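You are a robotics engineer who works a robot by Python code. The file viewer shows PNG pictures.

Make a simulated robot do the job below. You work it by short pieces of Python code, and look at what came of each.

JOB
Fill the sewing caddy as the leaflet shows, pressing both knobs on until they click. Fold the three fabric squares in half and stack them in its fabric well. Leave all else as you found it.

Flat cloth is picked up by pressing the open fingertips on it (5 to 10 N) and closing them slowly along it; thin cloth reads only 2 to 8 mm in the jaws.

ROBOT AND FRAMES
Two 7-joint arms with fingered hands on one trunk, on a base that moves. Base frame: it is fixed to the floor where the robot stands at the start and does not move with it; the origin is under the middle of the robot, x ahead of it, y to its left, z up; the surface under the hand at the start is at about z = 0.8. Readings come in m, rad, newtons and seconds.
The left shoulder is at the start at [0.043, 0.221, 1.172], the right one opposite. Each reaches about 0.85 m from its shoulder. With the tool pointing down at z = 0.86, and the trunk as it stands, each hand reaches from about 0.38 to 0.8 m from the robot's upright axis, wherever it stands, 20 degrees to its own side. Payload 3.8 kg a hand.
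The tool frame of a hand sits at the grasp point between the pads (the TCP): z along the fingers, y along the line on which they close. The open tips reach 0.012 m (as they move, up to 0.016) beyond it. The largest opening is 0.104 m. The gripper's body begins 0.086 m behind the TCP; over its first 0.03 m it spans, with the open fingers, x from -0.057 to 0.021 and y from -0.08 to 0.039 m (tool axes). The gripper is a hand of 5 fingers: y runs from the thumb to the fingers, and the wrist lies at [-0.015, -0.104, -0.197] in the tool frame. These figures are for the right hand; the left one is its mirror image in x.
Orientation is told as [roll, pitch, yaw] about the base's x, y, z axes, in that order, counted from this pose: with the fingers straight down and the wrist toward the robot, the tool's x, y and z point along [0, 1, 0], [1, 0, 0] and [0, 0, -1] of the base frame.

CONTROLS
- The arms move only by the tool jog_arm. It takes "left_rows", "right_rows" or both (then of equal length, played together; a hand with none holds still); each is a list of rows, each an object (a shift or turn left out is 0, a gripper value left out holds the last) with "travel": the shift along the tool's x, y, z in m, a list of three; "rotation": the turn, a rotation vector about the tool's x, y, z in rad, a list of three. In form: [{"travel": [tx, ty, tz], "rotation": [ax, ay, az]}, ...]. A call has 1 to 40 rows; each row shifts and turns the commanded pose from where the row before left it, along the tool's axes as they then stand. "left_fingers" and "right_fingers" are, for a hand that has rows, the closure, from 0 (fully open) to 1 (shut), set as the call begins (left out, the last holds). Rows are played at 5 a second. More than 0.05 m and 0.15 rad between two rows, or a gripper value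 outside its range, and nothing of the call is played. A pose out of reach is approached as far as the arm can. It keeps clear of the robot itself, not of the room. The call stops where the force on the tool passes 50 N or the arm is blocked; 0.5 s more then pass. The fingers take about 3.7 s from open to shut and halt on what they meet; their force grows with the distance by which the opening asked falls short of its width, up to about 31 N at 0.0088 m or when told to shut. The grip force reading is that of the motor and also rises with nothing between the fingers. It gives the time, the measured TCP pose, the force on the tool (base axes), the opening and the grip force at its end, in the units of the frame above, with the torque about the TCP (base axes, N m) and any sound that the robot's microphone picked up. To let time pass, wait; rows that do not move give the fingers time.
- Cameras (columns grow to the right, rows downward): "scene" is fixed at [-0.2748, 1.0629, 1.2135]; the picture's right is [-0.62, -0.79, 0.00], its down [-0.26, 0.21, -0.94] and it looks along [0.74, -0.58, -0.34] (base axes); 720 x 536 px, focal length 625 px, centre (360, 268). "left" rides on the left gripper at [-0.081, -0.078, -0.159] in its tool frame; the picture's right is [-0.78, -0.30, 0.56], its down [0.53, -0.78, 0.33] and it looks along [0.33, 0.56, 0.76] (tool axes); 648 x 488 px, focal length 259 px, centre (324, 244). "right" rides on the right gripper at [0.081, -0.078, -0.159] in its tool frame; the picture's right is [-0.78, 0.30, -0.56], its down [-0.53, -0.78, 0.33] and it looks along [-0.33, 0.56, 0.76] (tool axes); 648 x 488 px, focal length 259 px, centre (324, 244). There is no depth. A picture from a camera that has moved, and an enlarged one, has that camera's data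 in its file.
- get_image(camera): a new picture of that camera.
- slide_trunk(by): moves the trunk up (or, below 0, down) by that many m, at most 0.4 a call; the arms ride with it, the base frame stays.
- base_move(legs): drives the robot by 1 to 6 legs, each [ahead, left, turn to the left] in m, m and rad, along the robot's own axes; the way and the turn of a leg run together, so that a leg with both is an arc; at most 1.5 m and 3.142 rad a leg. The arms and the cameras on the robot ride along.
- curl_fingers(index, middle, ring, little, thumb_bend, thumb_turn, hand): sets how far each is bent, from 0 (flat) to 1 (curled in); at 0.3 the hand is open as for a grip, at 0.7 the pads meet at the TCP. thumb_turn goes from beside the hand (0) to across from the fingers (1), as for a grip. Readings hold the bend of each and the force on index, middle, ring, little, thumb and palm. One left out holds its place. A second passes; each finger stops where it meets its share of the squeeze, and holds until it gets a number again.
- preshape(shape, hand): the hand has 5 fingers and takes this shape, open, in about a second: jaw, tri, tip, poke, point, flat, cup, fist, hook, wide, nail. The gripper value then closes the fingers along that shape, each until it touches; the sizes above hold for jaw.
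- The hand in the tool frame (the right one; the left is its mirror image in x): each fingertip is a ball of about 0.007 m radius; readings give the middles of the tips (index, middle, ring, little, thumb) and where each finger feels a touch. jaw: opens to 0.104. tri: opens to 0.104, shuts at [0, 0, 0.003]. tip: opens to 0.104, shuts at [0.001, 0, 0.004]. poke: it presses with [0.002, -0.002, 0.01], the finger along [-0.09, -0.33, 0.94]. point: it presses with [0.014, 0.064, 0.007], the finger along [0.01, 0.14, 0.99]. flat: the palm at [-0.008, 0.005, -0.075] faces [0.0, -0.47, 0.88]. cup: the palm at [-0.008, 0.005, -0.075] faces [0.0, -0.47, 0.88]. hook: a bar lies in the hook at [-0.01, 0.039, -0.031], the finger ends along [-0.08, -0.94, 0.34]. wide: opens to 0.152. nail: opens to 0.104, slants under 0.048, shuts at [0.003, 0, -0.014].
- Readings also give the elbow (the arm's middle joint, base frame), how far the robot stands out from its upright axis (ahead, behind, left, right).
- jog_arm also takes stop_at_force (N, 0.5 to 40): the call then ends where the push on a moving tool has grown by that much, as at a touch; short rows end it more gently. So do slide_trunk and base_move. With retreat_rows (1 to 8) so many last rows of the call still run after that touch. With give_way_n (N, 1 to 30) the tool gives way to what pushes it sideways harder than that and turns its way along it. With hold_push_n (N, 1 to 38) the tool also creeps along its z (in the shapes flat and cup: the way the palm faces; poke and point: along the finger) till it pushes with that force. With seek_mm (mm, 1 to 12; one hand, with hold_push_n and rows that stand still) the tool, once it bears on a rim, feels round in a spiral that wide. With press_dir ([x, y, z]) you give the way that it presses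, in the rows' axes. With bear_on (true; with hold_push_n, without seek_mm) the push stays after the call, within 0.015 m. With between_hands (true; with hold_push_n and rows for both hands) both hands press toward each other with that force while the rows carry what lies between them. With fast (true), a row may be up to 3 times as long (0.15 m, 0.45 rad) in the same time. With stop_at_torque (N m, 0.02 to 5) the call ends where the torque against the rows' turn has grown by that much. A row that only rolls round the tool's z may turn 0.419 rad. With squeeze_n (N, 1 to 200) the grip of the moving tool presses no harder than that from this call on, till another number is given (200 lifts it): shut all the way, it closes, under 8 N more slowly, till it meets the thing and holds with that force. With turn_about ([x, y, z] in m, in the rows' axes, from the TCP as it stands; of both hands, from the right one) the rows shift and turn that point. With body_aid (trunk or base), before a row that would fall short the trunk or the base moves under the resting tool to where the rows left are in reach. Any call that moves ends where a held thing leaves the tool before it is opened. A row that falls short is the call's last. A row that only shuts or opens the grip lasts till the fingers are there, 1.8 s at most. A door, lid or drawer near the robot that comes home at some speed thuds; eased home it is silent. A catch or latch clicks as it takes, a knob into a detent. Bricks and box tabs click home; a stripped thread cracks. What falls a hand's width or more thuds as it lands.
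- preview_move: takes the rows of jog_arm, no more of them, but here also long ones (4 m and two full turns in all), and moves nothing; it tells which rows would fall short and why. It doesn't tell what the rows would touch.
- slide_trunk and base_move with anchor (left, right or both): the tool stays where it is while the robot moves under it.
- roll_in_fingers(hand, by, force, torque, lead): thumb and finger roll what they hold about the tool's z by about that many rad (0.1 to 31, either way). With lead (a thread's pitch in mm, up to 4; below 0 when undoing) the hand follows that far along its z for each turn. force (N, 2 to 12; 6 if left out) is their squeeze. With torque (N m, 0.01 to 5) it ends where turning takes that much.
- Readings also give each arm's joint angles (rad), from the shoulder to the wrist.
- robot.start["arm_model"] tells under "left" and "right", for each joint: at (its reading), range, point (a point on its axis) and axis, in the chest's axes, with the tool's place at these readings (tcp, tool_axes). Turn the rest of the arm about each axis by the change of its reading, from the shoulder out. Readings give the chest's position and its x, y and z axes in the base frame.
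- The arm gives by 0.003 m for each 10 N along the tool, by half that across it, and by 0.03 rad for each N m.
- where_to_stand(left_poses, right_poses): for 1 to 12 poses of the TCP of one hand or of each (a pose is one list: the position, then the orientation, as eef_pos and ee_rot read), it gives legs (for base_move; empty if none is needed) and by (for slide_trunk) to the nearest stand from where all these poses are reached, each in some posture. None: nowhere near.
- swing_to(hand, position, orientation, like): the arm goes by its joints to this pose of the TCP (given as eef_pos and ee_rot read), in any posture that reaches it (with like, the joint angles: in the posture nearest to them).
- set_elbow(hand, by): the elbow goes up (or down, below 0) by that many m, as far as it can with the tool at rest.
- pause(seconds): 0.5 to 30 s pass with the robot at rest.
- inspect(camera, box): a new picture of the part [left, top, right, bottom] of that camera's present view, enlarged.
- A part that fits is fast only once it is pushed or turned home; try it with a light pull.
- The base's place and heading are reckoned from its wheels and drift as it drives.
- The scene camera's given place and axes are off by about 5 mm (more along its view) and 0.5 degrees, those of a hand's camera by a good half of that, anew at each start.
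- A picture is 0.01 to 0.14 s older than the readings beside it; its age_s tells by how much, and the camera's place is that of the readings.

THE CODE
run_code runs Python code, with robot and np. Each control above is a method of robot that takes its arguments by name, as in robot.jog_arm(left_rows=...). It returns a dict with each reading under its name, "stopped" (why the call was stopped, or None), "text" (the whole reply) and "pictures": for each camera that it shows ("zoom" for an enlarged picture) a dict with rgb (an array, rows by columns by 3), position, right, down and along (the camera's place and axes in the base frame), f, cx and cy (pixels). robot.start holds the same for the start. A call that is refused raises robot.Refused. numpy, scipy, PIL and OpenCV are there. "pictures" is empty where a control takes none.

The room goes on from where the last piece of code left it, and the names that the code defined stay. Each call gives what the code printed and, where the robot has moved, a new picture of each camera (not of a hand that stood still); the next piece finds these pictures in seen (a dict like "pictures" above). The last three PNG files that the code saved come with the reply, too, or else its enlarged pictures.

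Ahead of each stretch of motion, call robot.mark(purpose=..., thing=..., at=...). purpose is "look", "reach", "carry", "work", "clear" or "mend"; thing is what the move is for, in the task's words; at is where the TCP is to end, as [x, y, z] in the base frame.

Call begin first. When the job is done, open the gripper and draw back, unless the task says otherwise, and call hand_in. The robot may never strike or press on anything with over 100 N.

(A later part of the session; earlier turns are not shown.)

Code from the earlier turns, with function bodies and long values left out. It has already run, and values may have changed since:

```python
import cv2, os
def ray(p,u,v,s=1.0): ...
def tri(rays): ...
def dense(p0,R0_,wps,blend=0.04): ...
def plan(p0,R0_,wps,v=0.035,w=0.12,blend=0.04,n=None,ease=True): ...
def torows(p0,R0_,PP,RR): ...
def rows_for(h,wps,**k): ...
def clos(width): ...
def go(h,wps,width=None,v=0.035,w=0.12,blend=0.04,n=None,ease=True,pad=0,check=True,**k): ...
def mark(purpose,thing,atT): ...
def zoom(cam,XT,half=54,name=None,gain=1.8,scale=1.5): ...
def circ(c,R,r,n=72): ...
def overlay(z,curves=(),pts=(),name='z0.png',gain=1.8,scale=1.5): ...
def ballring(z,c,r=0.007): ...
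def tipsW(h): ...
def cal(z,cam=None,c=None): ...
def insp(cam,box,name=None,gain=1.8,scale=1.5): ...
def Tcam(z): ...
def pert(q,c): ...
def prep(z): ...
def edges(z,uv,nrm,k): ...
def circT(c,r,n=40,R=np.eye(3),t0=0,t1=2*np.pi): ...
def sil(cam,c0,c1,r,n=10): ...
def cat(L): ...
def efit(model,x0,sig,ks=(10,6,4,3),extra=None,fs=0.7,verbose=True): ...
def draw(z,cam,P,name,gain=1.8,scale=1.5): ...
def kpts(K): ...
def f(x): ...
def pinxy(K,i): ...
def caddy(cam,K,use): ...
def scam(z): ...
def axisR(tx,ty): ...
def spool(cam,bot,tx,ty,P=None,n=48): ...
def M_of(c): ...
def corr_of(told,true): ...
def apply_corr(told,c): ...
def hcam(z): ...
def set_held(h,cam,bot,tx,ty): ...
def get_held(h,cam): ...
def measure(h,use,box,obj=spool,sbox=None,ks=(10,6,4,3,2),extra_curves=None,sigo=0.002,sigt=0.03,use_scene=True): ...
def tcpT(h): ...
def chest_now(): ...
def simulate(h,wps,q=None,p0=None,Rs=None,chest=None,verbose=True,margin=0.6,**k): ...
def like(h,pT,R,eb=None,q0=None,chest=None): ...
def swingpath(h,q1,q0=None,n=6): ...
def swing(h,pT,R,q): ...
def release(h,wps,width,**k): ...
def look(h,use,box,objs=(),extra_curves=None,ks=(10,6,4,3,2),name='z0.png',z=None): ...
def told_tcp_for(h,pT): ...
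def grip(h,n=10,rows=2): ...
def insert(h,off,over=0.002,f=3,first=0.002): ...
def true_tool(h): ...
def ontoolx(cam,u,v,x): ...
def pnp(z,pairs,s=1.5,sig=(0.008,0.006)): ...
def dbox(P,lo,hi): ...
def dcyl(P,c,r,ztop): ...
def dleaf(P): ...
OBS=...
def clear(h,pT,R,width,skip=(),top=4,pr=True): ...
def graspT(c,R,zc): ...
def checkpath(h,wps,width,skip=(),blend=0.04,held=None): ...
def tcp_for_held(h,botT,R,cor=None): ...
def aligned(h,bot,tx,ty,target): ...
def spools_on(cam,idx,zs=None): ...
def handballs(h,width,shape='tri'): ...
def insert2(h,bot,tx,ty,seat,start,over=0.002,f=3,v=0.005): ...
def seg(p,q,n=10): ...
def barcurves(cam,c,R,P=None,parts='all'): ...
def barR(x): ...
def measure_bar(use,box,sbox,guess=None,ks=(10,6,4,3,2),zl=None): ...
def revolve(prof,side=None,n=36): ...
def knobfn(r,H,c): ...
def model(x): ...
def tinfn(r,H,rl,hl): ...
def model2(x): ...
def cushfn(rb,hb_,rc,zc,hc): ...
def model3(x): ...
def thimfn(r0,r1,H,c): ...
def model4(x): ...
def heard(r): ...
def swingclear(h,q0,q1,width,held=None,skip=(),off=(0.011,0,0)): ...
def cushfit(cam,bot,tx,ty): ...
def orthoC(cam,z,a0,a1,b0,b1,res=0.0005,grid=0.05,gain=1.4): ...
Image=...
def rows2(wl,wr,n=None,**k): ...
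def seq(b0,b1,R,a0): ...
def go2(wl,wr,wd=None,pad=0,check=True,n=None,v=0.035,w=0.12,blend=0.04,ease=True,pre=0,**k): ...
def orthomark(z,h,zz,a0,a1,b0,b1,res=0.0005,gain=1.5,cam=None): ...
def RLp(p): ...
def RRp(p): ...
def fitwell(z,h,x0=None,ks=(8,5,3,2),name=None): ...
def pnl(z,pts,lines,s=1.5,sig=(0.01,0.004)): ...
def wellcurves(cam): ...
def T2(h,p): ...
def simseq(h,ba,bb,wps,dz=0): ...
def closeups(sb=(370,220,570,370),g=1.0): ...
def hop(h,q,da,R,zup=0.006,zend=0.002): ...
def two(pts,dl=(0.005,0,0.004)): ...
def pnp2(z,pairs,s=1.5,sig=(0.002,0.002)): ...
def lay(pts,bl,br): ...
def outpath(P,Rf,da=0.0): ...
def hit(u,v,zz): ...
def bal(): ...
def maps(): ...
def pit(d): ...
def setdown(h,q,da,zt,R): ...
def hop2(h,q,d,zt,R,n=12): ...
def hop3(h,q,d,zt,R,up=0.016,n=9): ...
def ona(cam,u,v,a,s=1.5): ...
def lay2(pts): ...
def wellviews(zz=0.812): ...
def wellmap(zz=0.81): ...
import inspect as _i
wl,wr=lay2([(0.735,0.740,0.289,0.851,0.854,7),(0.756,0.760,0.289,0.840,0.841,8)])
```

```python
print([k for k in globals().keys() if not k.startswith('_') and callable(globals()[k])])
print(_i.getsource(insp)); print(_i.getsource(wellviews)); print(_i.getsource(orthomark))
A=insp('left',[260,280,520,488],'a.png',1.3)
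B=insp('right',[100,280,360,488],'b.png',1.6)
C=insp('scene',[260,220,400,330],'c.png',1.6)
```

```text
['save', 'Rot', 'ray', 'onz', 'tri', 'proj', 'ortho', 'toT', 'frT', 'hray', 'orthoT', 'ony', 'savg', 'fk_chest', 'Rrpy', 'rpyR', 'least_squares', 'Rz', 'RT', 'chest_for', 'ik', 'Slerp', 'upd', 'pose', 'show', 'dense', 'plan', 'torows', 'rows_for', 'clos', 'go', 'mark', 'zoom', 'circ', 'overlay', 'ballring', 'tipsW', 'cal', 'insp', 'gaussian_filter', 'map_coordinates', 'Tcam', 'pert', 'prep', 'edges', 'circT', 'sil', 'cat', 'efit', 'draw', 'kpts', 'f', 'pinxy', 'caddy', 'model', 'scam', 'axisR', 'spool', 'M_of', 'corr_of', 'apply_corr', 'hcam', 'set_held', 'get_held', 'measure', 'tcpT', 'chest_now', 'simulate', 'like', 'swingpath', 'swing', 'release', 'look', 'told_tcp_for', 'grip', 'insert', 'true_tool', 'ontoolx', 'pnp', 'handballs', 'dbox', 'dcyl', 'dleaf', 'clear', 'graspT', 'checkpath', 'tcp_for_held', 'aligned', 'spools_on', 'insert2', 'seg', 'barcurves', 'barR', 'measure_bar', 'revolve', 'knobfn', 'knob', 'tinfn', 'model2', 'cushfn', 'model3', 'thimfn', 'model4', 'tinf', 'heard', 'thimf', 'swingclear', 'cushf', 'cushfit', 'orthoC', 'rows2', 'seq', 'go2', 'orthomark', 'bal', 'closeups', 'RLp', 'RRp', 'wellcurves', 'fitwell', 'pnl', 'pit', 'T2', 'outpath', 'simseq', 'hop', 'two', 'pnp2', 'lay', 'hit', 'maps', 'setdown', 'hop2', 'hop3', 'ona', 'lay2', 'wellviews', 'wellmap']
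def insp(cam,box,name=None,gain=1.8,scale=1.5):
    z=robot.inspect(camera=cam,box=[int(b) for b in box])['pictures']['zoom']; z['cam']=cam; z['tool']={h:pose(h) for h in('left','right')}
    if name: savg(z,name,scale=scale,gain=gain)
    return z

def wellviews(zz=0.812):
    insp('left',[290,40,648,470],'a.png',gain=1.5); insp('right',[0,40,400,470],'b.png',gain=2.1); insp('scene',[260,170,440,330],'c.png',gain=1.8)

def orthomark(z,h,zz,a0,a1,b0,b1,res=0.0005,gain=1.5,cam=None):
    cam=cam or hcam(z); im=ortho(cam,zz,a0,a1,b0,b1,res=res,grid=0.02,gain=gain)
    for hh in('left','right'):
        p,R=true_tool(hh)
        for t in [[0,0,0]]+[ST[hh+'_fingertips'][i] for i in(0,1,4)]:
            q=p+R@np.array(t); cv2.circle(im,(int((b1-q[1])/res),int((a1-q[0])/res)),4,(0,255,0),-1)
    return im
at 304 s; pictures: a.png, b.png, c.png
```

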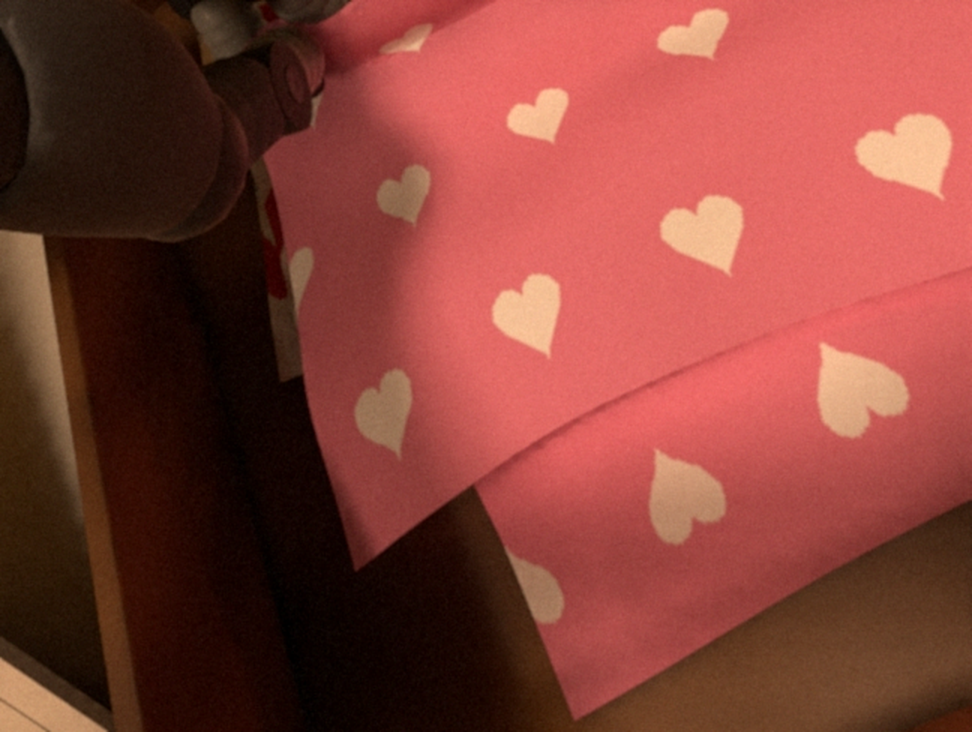

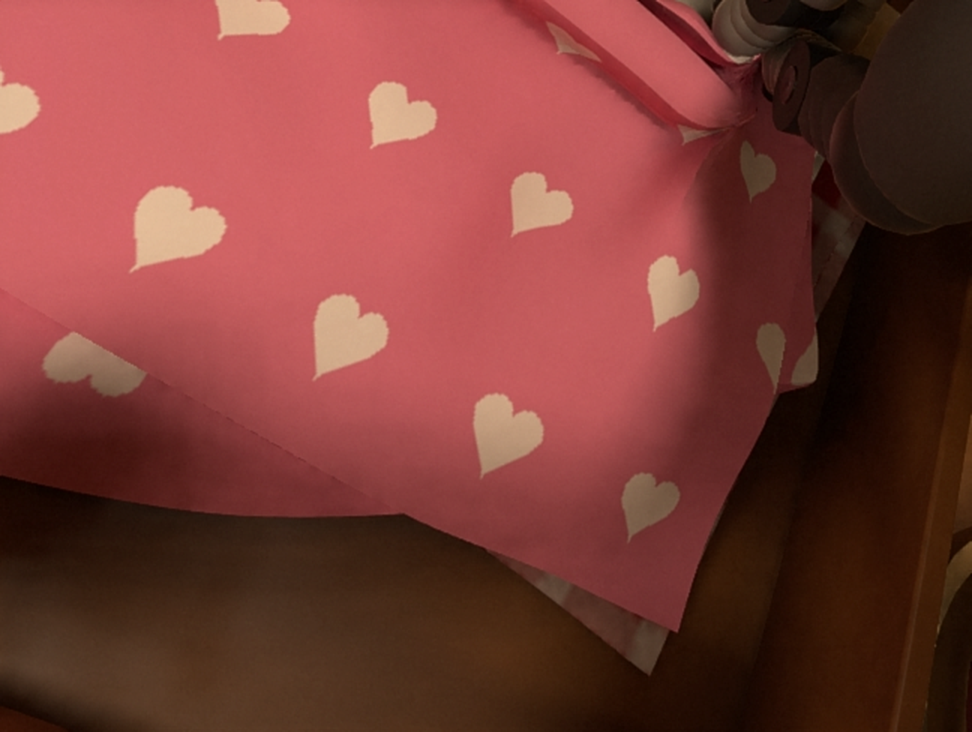

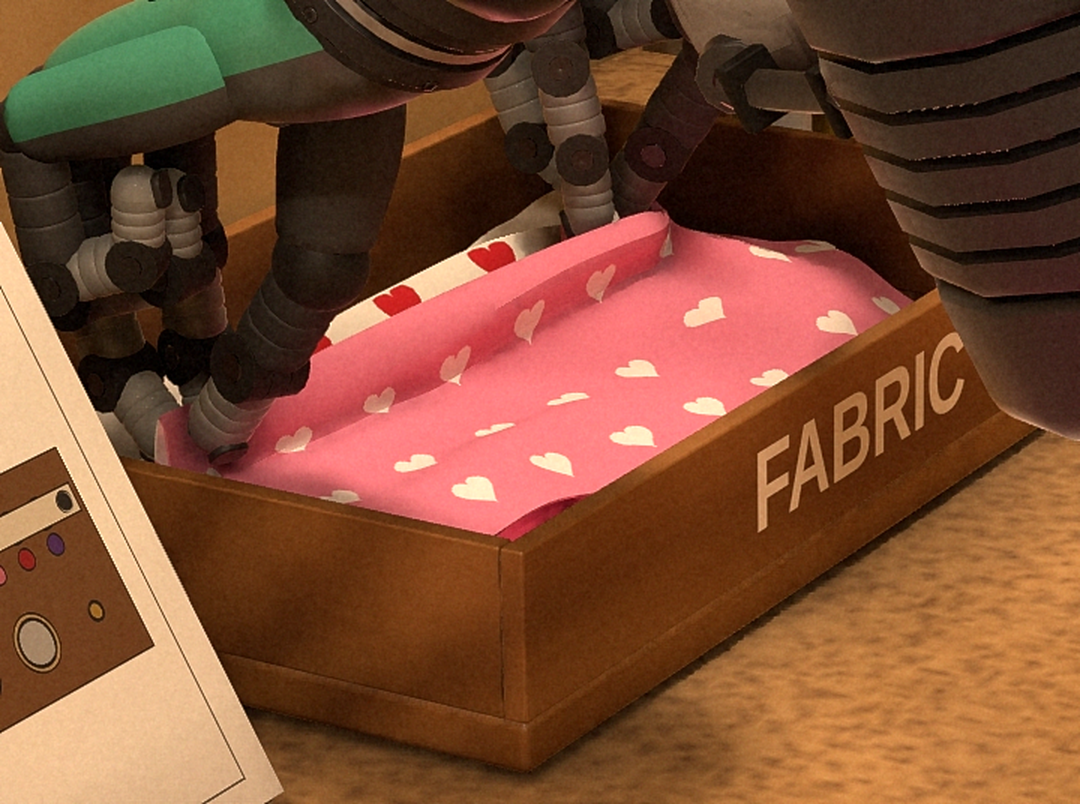

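```python
wl=[(T2('left',(0.734,0.287,0.8405)),RLp(8))]
print(checkpath('left',wl,0.002))
mark('work','pink fabric square',(0.734,0.287,0.8405))
r=go('left',wl,v=0.008)
print(true_tool('left')[0],true_tool('right')[0])
wellmap(0.818)
A=insp('left',[260,250,520,488],'a.png',1.3)
C=insp('scene',[260,220,400,330],'c.png',1.6)
```

```text
path clearance [('well back', 0.0307, [0.752, 0.283, 0.844]), ('well left', 0.0356, [0.752, 0.283, 0.844]), ('leaflet', 0.0403, [0.752, 0.283, 0.844]), ('well front', 0.0595, [0.733, 0.282, 0.844])]
0.03069198270187678
left t 305.6 T [0.733  0.2819 0.8444] rpy [ 0.2 -8.1 -6. ] w 0.0015 grip 17.8 F [ 0.2 -0.5  0.1] ff [0.1, 0.0, 0.0, 0.1, 0.0, 0.0] elbow [0.382 0.552 1.047] q [ 1.2   0.38 -1.3   1.34  0.47 -1.04  0.99] stopped: None
[0.7337 0.2874 0.8408] [0.7605 0.1025 0.8412]
at 306 s; pictures: scene, left, o.png, a.png, c.png
```

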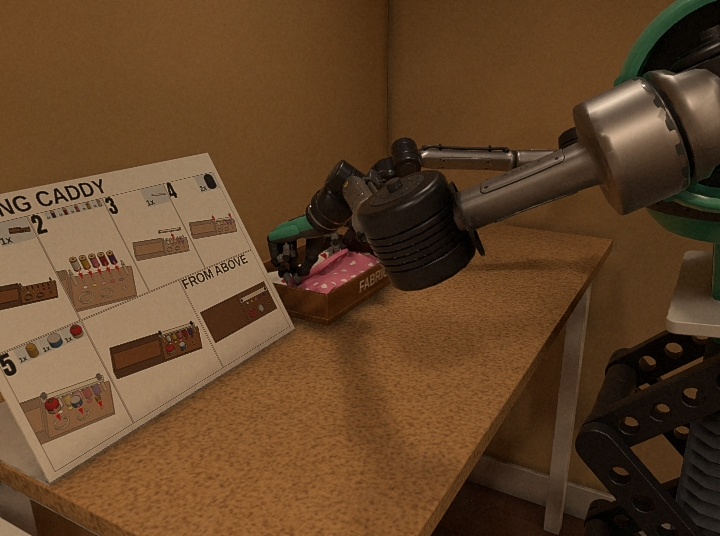

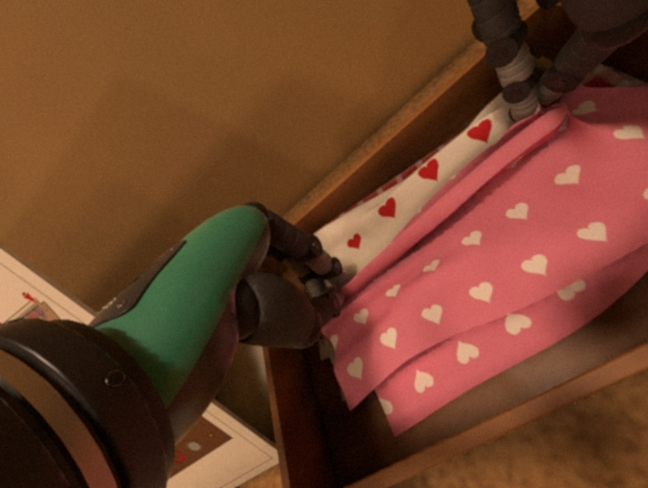

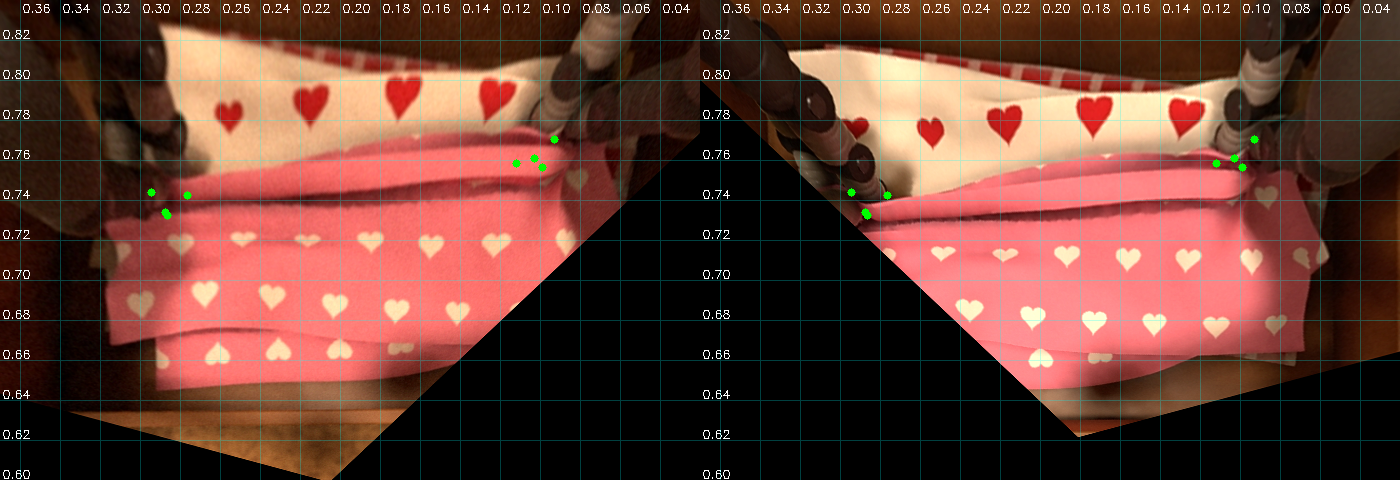

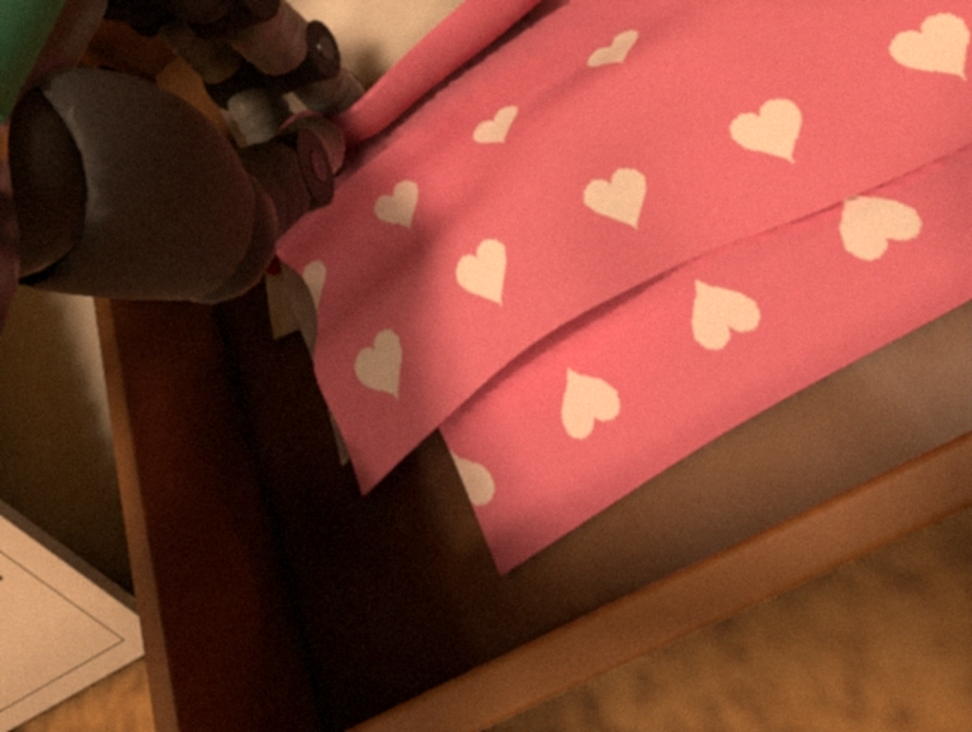

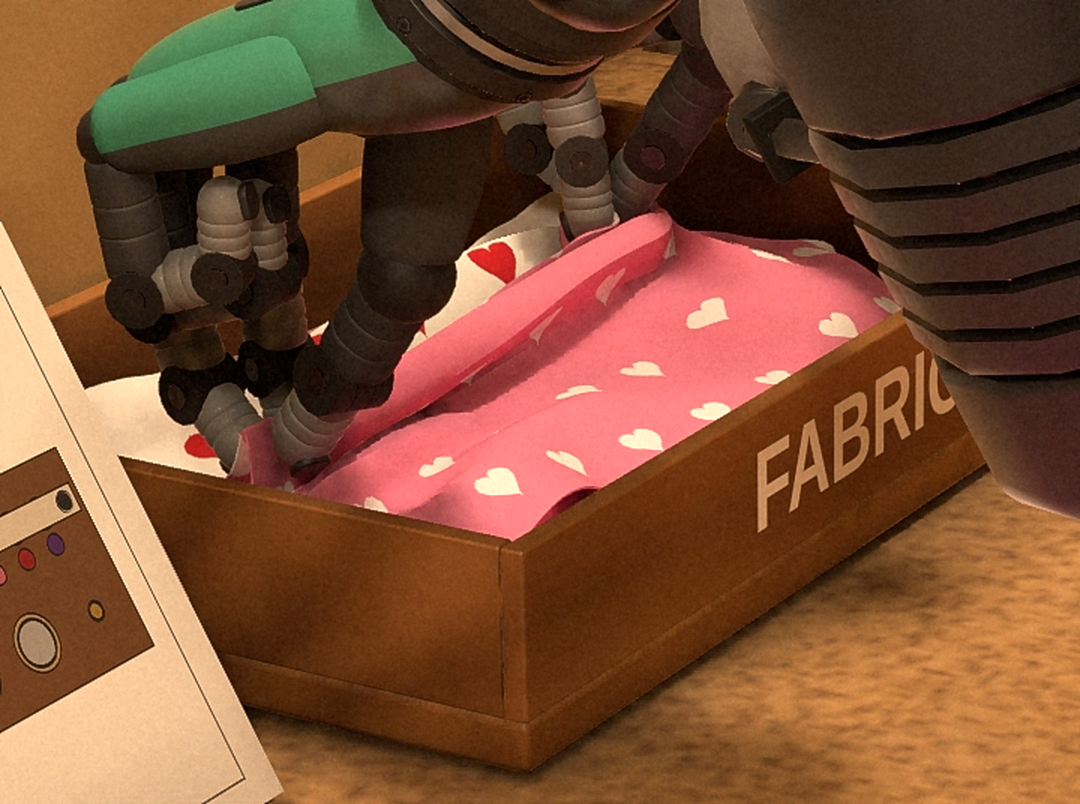

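```python
PL=(0.751,0.288,0.8405)
mark('work','pink fabric square',PL)
r=go('left',[(T2('left',PL),RLp(8))],v=0.010)
wellmap(0.818)
PLt=tuple(tcpT('left')); PRt=tuple(tcpT('right'))
wl=outpath(PLt,RLp,0.004); wr=outpath(PRt,RRp,0.004)
print(wl,wr)
checkpath('left',wl,0.02); checkpath('right',wr,0.02)
C=insp('scene',[260,220,400,330],'c.png',1.6)
```

```text
left t 307.0 T [0.7507 0.2821 0.844 ] rpy [-0.2 -8.4 -5.9] w 0.0015 grip 17.8 F [-0.1 -0.4  0.4] ff [0.0, 0.0, 0.1, 0.0, 0.1, 0.0] elbow [0.386 0.54  1.049] q [ 1.21  0.34 -1.28  1.25  0.49 -0.99  0.95] stopped: None
[((np.float64(0.754722554193085), np.float64(0.28208760452350706), np.float64(0.864)), array([[-0.2672,  0.9389,  0.2168],
       [ 0.9636,  0.2604,  0.0601],
       [ 0.    ,  0.225 , -0.9744]])), ((np.float64(0.757722554193085), np.float64(0.28208760452350706), np.float64(0.884)), array([[-0.2672,  0.9389,  0.2168],
       [ 0.9636,  0.2604,  0.0601],
       [ 0.    ,  0.225 , -0.9744]])), ((np.float64(0.690722554193085), np.float64(0.28208760452350706), np.float64(0.939)), array([[-0.2672,  0.9543,  0.1341],
       [ 0.9636,  0.2646,  0.0372],
       [ 0.    ,  0.1392, -0.9903]]))] [((np.float64(0.7598698752186034), np.float64(0.09433695848930498), np.float64(0.8595)), array([[-0.4617,  0.8643,  0.1995],
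       [ 0.887 ,  0.4499,  0.1039],
       [ 0.    ,  0.225 , -0.9744]])), ((np.float64(0.7628698752186034), np.float64(0.09433695848930498), np.float64(0.8795000000000001)), array([[-0.4617,  0.8643,  0.1995],
       [ 0.887 ,  0.4499,  0.1039],
       [ 0.    ,  0.225 , -0.9744]])), ((np.float64(0.6958698752186034), np.float64(0.09433695848930498), np.float64(0.9345)), array([[-0.4617,  0.8784,  0.1234],
       [ 0.887 ,  0.4573,  0.0643],
       [ 0.    ,  0.1392, -0.9903]]))]
path clearance [('well back', 0.028, [0.751, 0.282, 0.848]), ('well left', 0.039, [0.751, 0.282, 0.848]), ('leaflet', 0.0413, [0.751, 0.282, 0.848]), ('well front', 0.0719, [0.751, 0.282, 0.848])]
path clearance [('well back', 0.0201, [0.757, 0.094, 0.843]), ('bar', 0.0265, [0.757, 0.094, 0.843]), ('well right', 0.0388, [0.757, 0.094, 0.843]), ('wh', 0.0616, [0.757, 0.094, 0.843])]
at 307 s; pictures: scene, left, o.png, c.png
```

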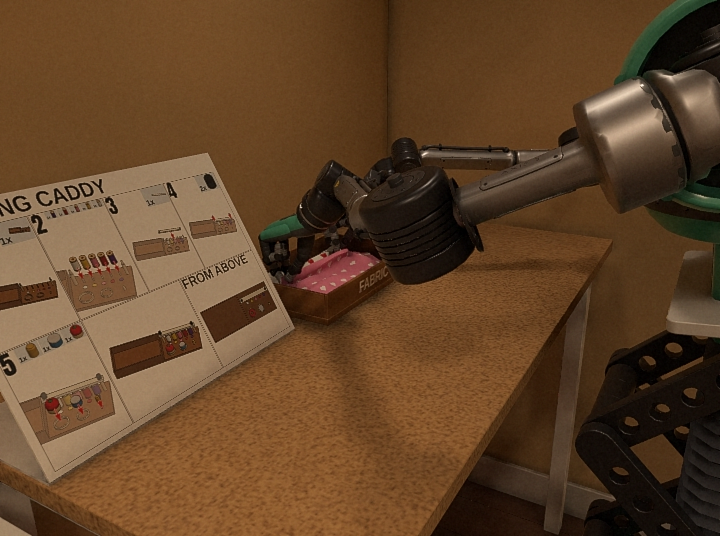

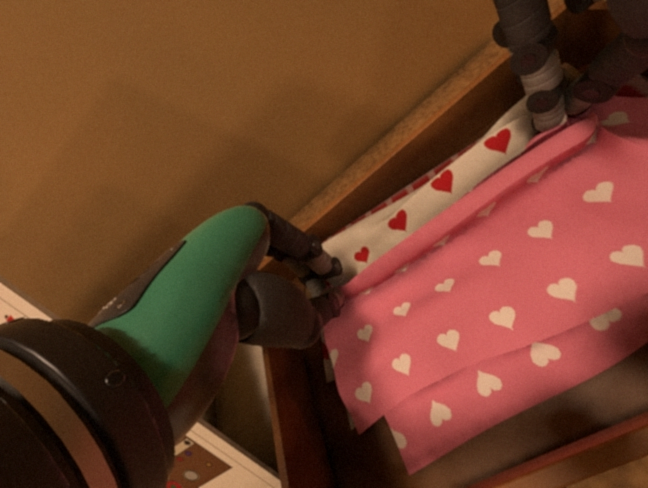

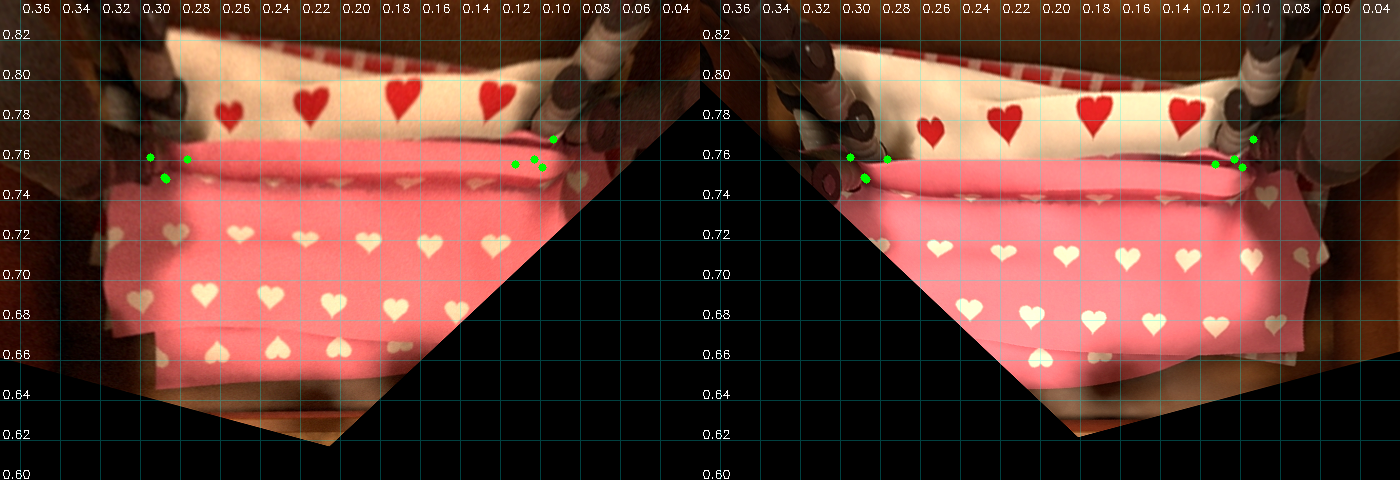

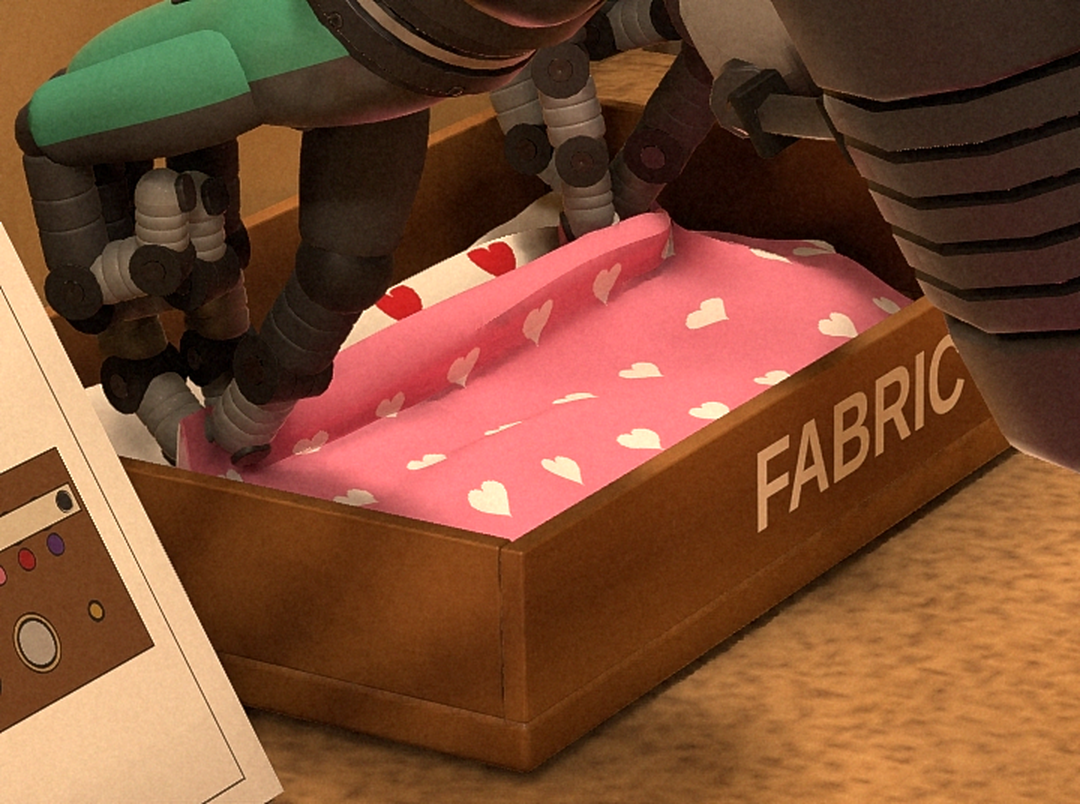

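```python
mark('clear','pink fabric square',wl[-1][0])
r=go2(wl,wr,wd=0.02,pre=4,v=0.018,blend=0.015)
wellmap(0.822)
C=insp('scene',[260,220,400,330],'c.png',1.6)
```

```text
left t 310.7 T [0.6907 0.2825 0.9388] rpy [ 0.1 -7.9 -5.8] w 0.0217 grip 0.0 F [ 0.4 -0.1 -0.1] ff [0.0, 0.0, 0.0, 0.0, 0.0, 0.0] elbow [0.382 0.583 1.075] q [ 1.28  0.48 -1.22  1.65  0.57 -1.29  1.01] stopped: None
right t 310.7 T [0.6962 0.0944 0.9345] rpy [-0.2 -8.2  6.5] w 0.0198 grip 0.0 F [-0.2 -0.1  0.2] ff [0.0, 0.1, 0.1, 0.0, 0.0, 0.1] elbow [ 0.327 -0.15   1.049] q [ 1.05  0.74 -0.93  1.75  0.63 -1.21  0.74] stopped: None
[]
at 311 s; pictures: scene, right, left, o.png, c.png
```

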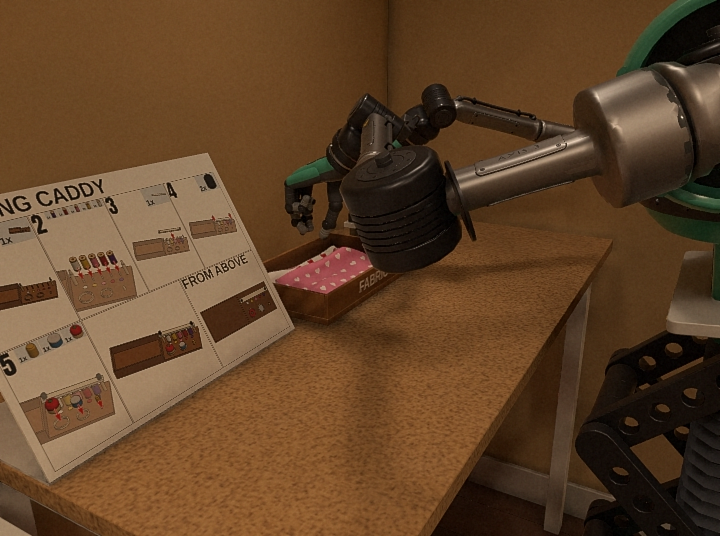

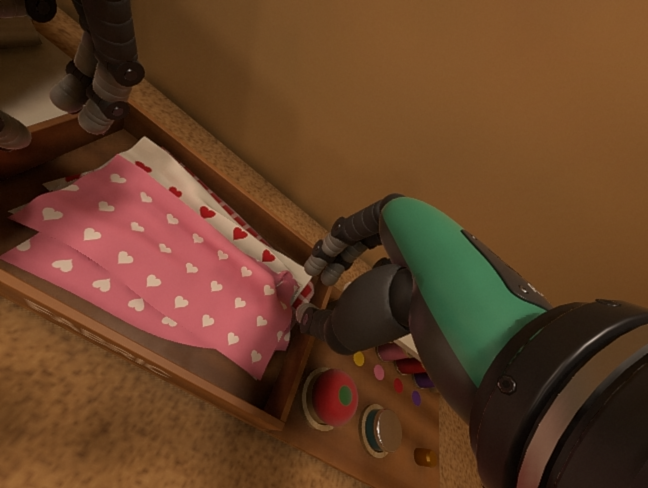

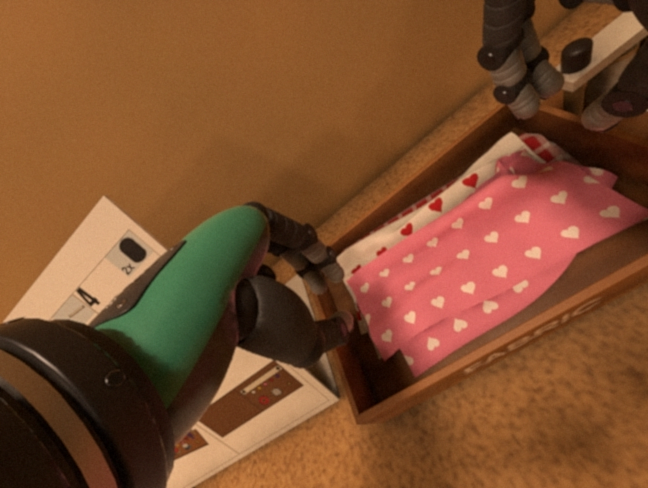

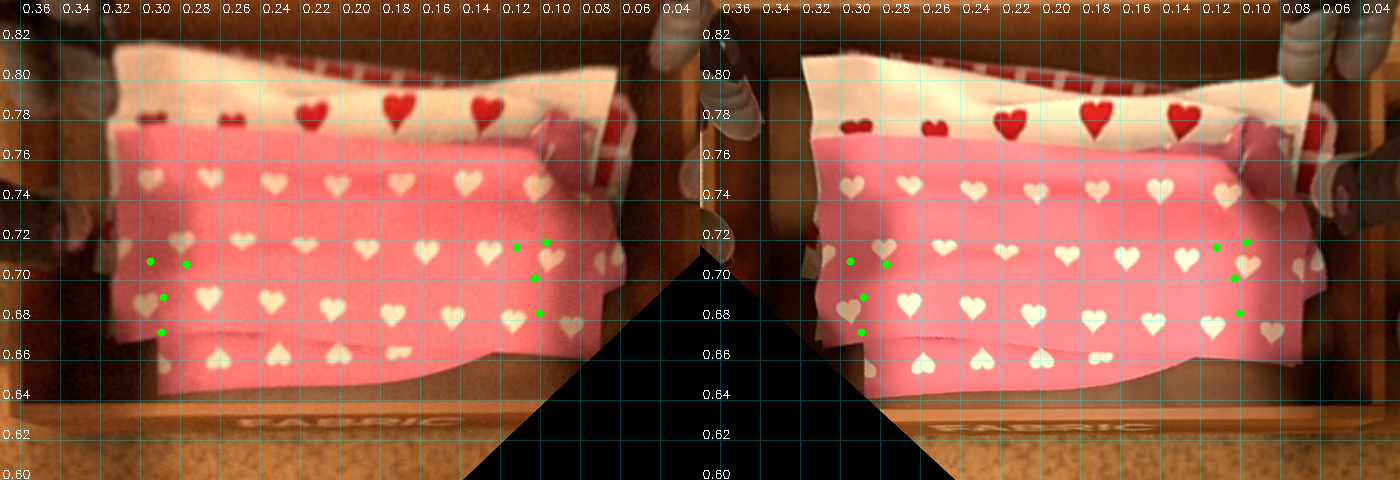

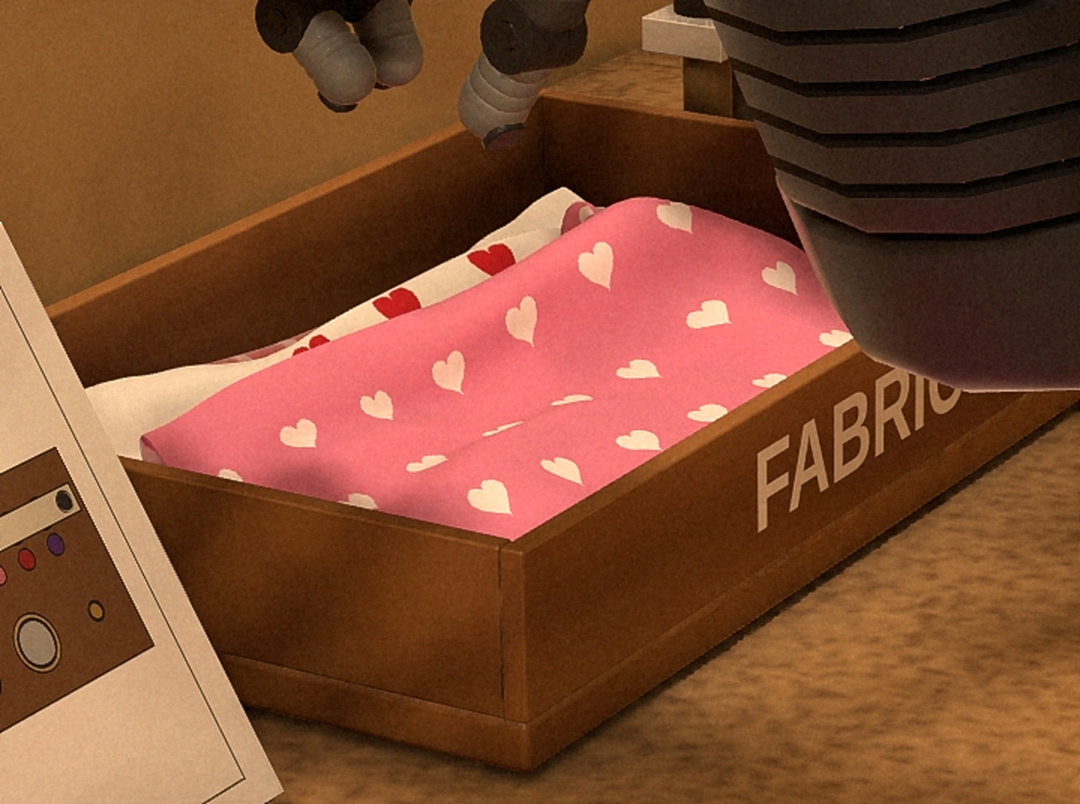

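```python
A=insp('left',[470,110,648,260],'a.png',1.6)
B=insp('right',[200,235,340,395],'b.png',2.2)
C=insp('scene',[310,230,380,285],'c.png',1.8)
for z in (A,B,C): print(z['rgb'].shape)
```

```text
(488, 648, 3)
(488, 648, 3)
(536, 720, 3)
at 311 s; pictures: a.png, b.png, c.png
```

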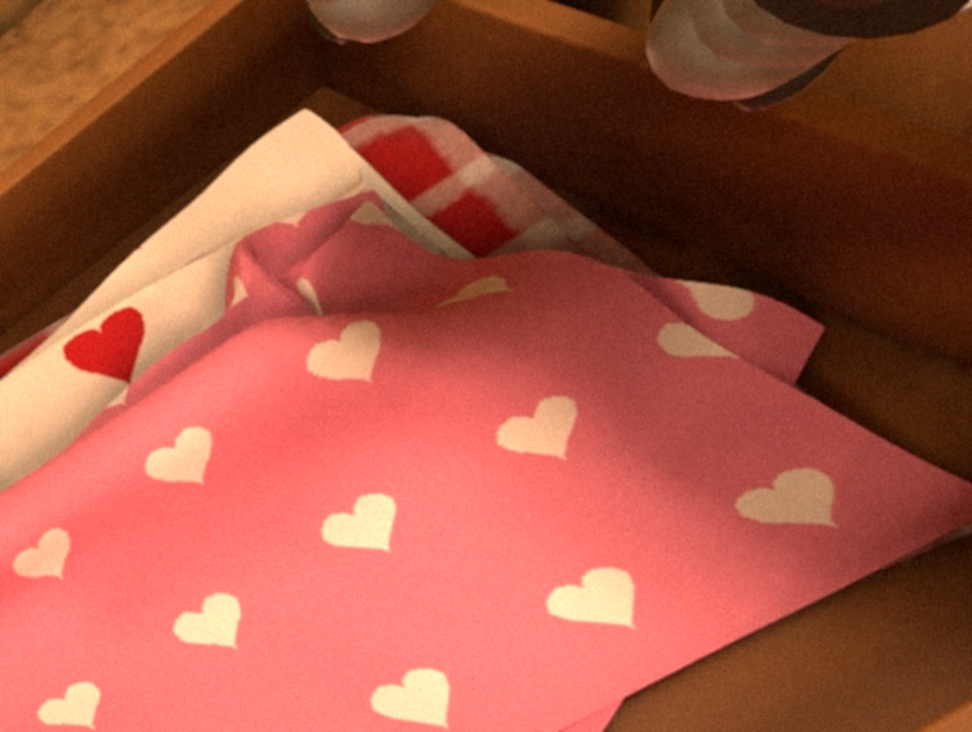

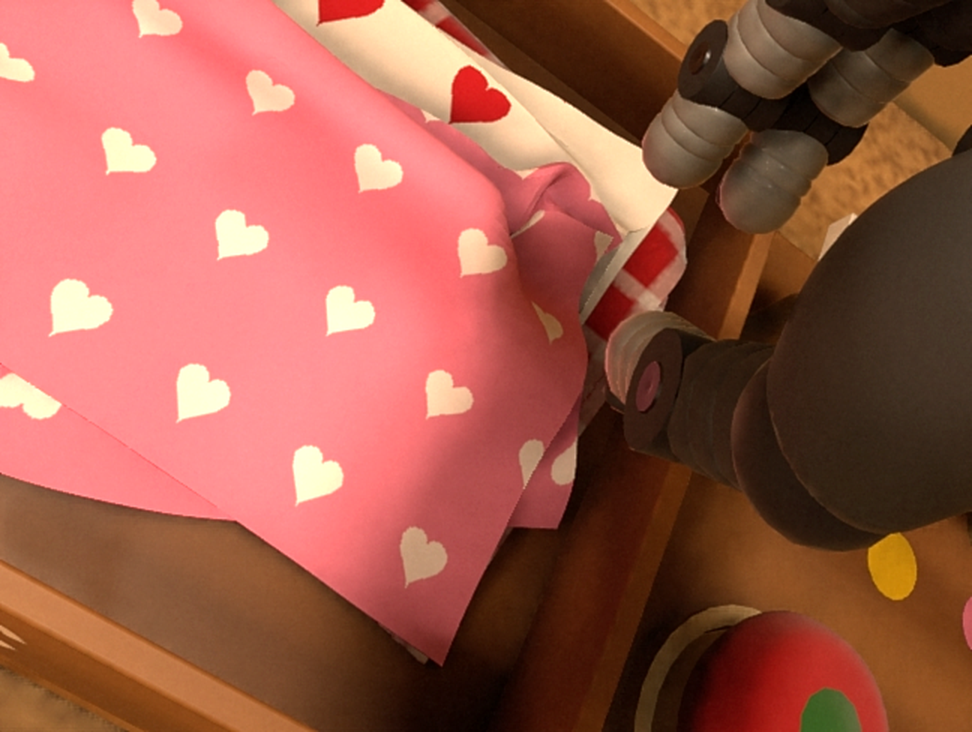

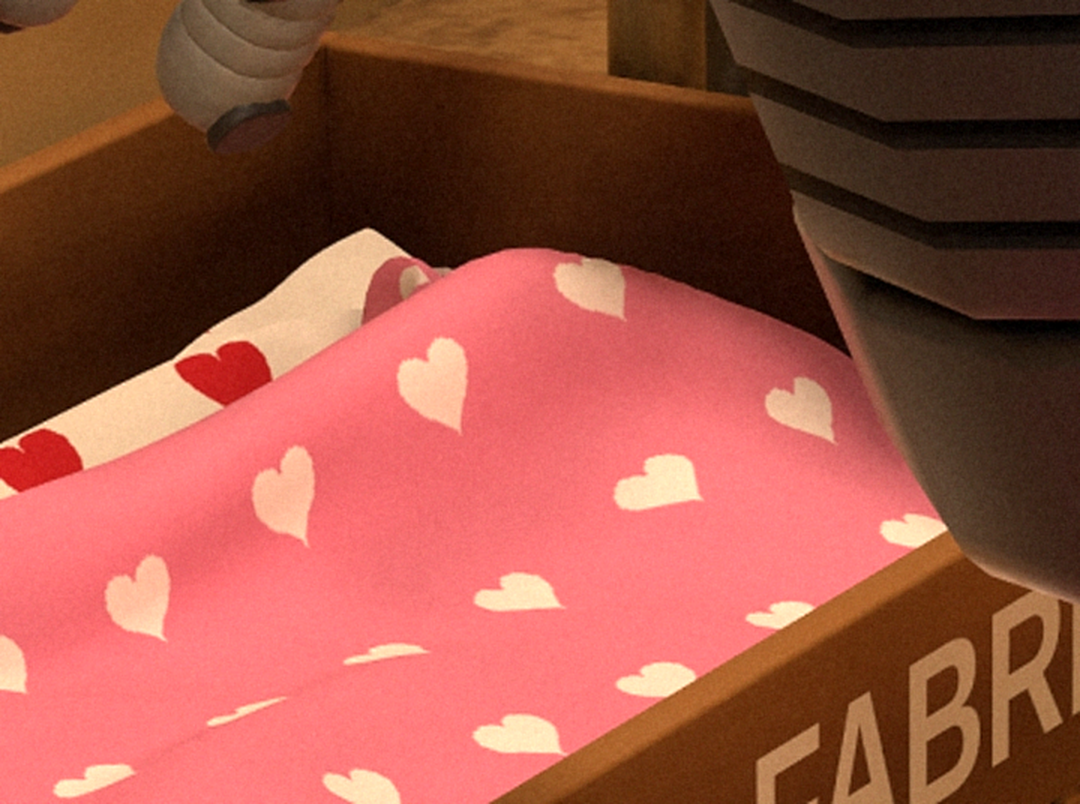

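```python
ca,cb,cc=hcam(A),hcam(B),scam(C)
def t3(pa,pb,pc=None):
    rs=[]
    if pa: rs.append(ray(ca,*pa,1.5))
    if pb: rs.append(ray(cb,*pb,1.5))
    if pc: rs.append(ray(cc,*pc,1.5))
    x,e=tri(rs); return x.round(4),e.round(4)
print('bottom right corner',t3((824,326),(557,528)))
print('top right corner',t3((975,490),(442,666)))
print('row3 heart tip near hump',t3((372,382),(461,277),(625,320)))
print('row2 heart',t3((566,459),(426,419),(835,443)))
print('row2b heart',t3((390,551),(331,335),(703,499)))
print('row3b heart',t3((205,483),(359,192),(460,432)))
print('row1 heart',t3((836,526),(406,586)))
print('row1b heart',t3((634,627),(297,504)))
print('bunch tip',t3((374,192),(620,238)))
print('bunch top',t3((240,240),(555,165)))
print('white corner',t3((305,108),(678,188),(368,228)))
A2=insp('left',[320,220,500,400],'a.png',1.5); B2=insp('right',[0,120,200,320],'b.png',2.0)
```

```text
bottom right corner (array([0.6999, 0.0542, 0.8152]), array([0.0014, 0.0014]))
top right corner (array([0.6625, 0.0679, 0.8179]), array([0.0033, 0.0033]))
row3 heart tip near hump (array([0.7288, 0.1108, 0.8369]), array([0.0012, 0.0019, 0.0011]))
row2 heart (array([0.7037, 0.0971, 0.8195]), array([0.0012, 0.0021, 0.0014]))
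row2b heart (array([0.7074, 0.1267, 0.8197]), array([0.0008, 0.0017, 0.0012]))
row3b heart (array([0.7366, 0.1405, 0.8283]), array([0.0013, 0.002 , 0.0013]))
row1 heart (array([0.67  , 0.0834, 0.8193]), array([0.0013, 0.0013]))
row1b heart (array([0.6717, 0.114 , 0.8222]), array([0.0013, 0.0013]))
bunch tip (array([0.7647, 0.0786, 0.8348]), array([0.0011, 0.0011]))
bunch top (array([0.7557, 0.1102, 0.8584]), array([0.0024, 0.0024]))
white corner (array([0.7983, 0.0659, 0.8271]), array([0.0019, 0.0029, 0.001 ]))
at 311 s; pictures: a.png, b.png
```

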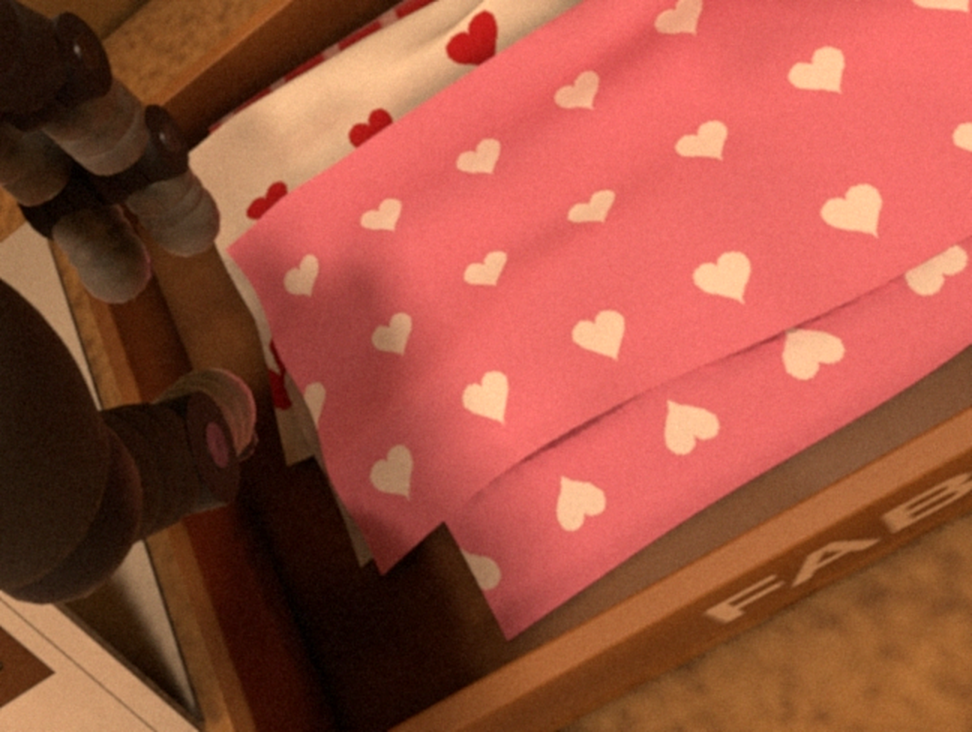

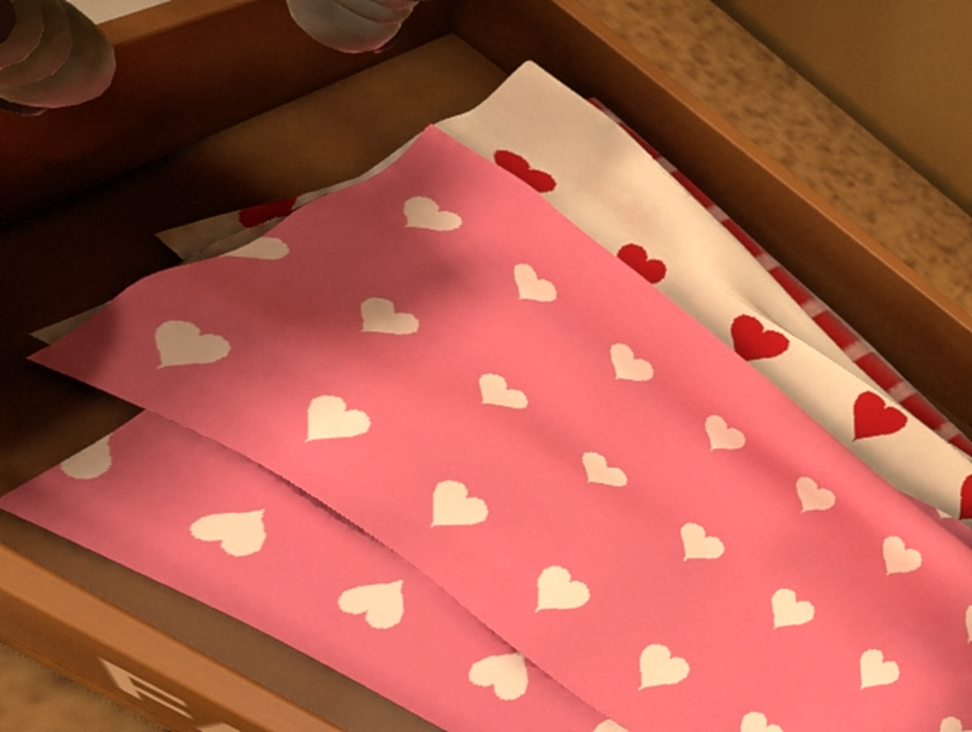

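```python
ca2,cb2=hcam(A2),hcam(B2)
def t2(pa,pb):
    x,e=tri([ray(ca2,*pa,1.5),ray(cb2,*pb,1.5)]); return x.round(4),e.round(4)
print('top left',t2((384,576),(27,358)))
print('bottom left',t2((509,641),(-3,503)))
print('fold left',t2((227,251),(432,124)))
print('white top-left?',t2((362,567),(30,334)))
print('white other',t2((288,465),(156,234)))
print('row1 heart',t2((409,500),(158,367)), t2((504,423),(306,441)), t2((618,360),(431,527)), t2((744,303),(535,612)))
print('row3 heart',t2((309,295),(405,229)))
print('bottom row',t2((562,477),(264,510)), t2((668,402),(402,581)))
```

```text
top left (array([0.6713, 0.3167, 0.8074]), array([0.0011, 0.0011]))
bottom left (array([0.6458, 0.296 , 0.8034]), array([0.0008, 0.0008]))
fold left (array([0.7622, 0.3075, 0.8368]), array([0.0013, 0.0013]))
white top-left? (array([0.6765, 0.322 , 0.8053]), array([0.0012, 0.0012]))
white other (array([0.7105, 0.3295, 0.8059]), array([0.0015, 0.0015]))
row1 heart (array([0.6823, 0.2995, 0.8127]), array([0.0012, 0.0012])) (array([0.683, 0.266, 0.821]), array([0.0014, 0.0014])) (array([0.6819, 0.2347, 0.8199]), array([0.0014, 0.0014])) (array([0.6775, 0.2044, 0.8213]), array([0.0014, 0.0014]))
row3 heart (array([0.7414, 0.2948, 0.823 ]), array([0.0022, 0.0022]))
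bottom row (array([0.6691, 0.2628, 0.8097]), array([0.0012, 0.0012])) (array([0.671 , 0.2318, 0.811 ]), array([0.0013, 0.0013]))
at 311 s; pictures: none, as the robot has not moved
```

```python
print(list(OBS.keys()))
A=insp('left',[560,140,648,230],'a.png',2.6)
B=insp('right',[250,305,320,385],'b.png',3.2)
ca,cb=hcam(A),hcam(B)
def drawpts(z,cam,name,gain):
    a=np.clip(np.asarray(z['rgb']).astype(float)*gain,0,255).astype(np.uint8)
    im=cv2.resize(a,None,fx=1.5,fy=1.5,interpolation=cv2.INTER_CUBIC)
    def pj(p):
        d=np.array(p)-cam['position']; zc=d@cam['along']
        return (int(1.5*(cam['cx']+cam['f']*(d@cam['right'])/zc)),int(1.5*(cam['cy']+cam['f']*(d@cam['down'])/zc)))
    for zz,col in((0.807,(0,255,0)),(0.848,(0,255,255))):
        cv2.line(im,pj((0.6355,0.048,zz)),pj((0.8165,0.048,zz)),col,1)
    cv2.line(im,pj((0.6355,0.048,0.807)),pj((0.6355,0.2,0.807)),(0,255,0),1)
    for a_ in(0.66,0.68,0.70,0.72):
        for b_ in(0.06,0.07): cv2.circle(im,pj((a_,b_,0.807)),3,(255,255,0),-1)
    Image.fromarray(im).save(name)
drawpts(A,ca,'a.png',2.6); drawpts(B,cb,'b.png',3.4)
```

```text
['back wall', 'side wall', 'well back', 'well right', 'well left', 'well front', 'leaflet', 'thimble', 'wh', 'yel', 'red', 'pink', 'pur', 'bar', 'tin', 'cush']
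at 311 s; pictures: a.png, b.png
```

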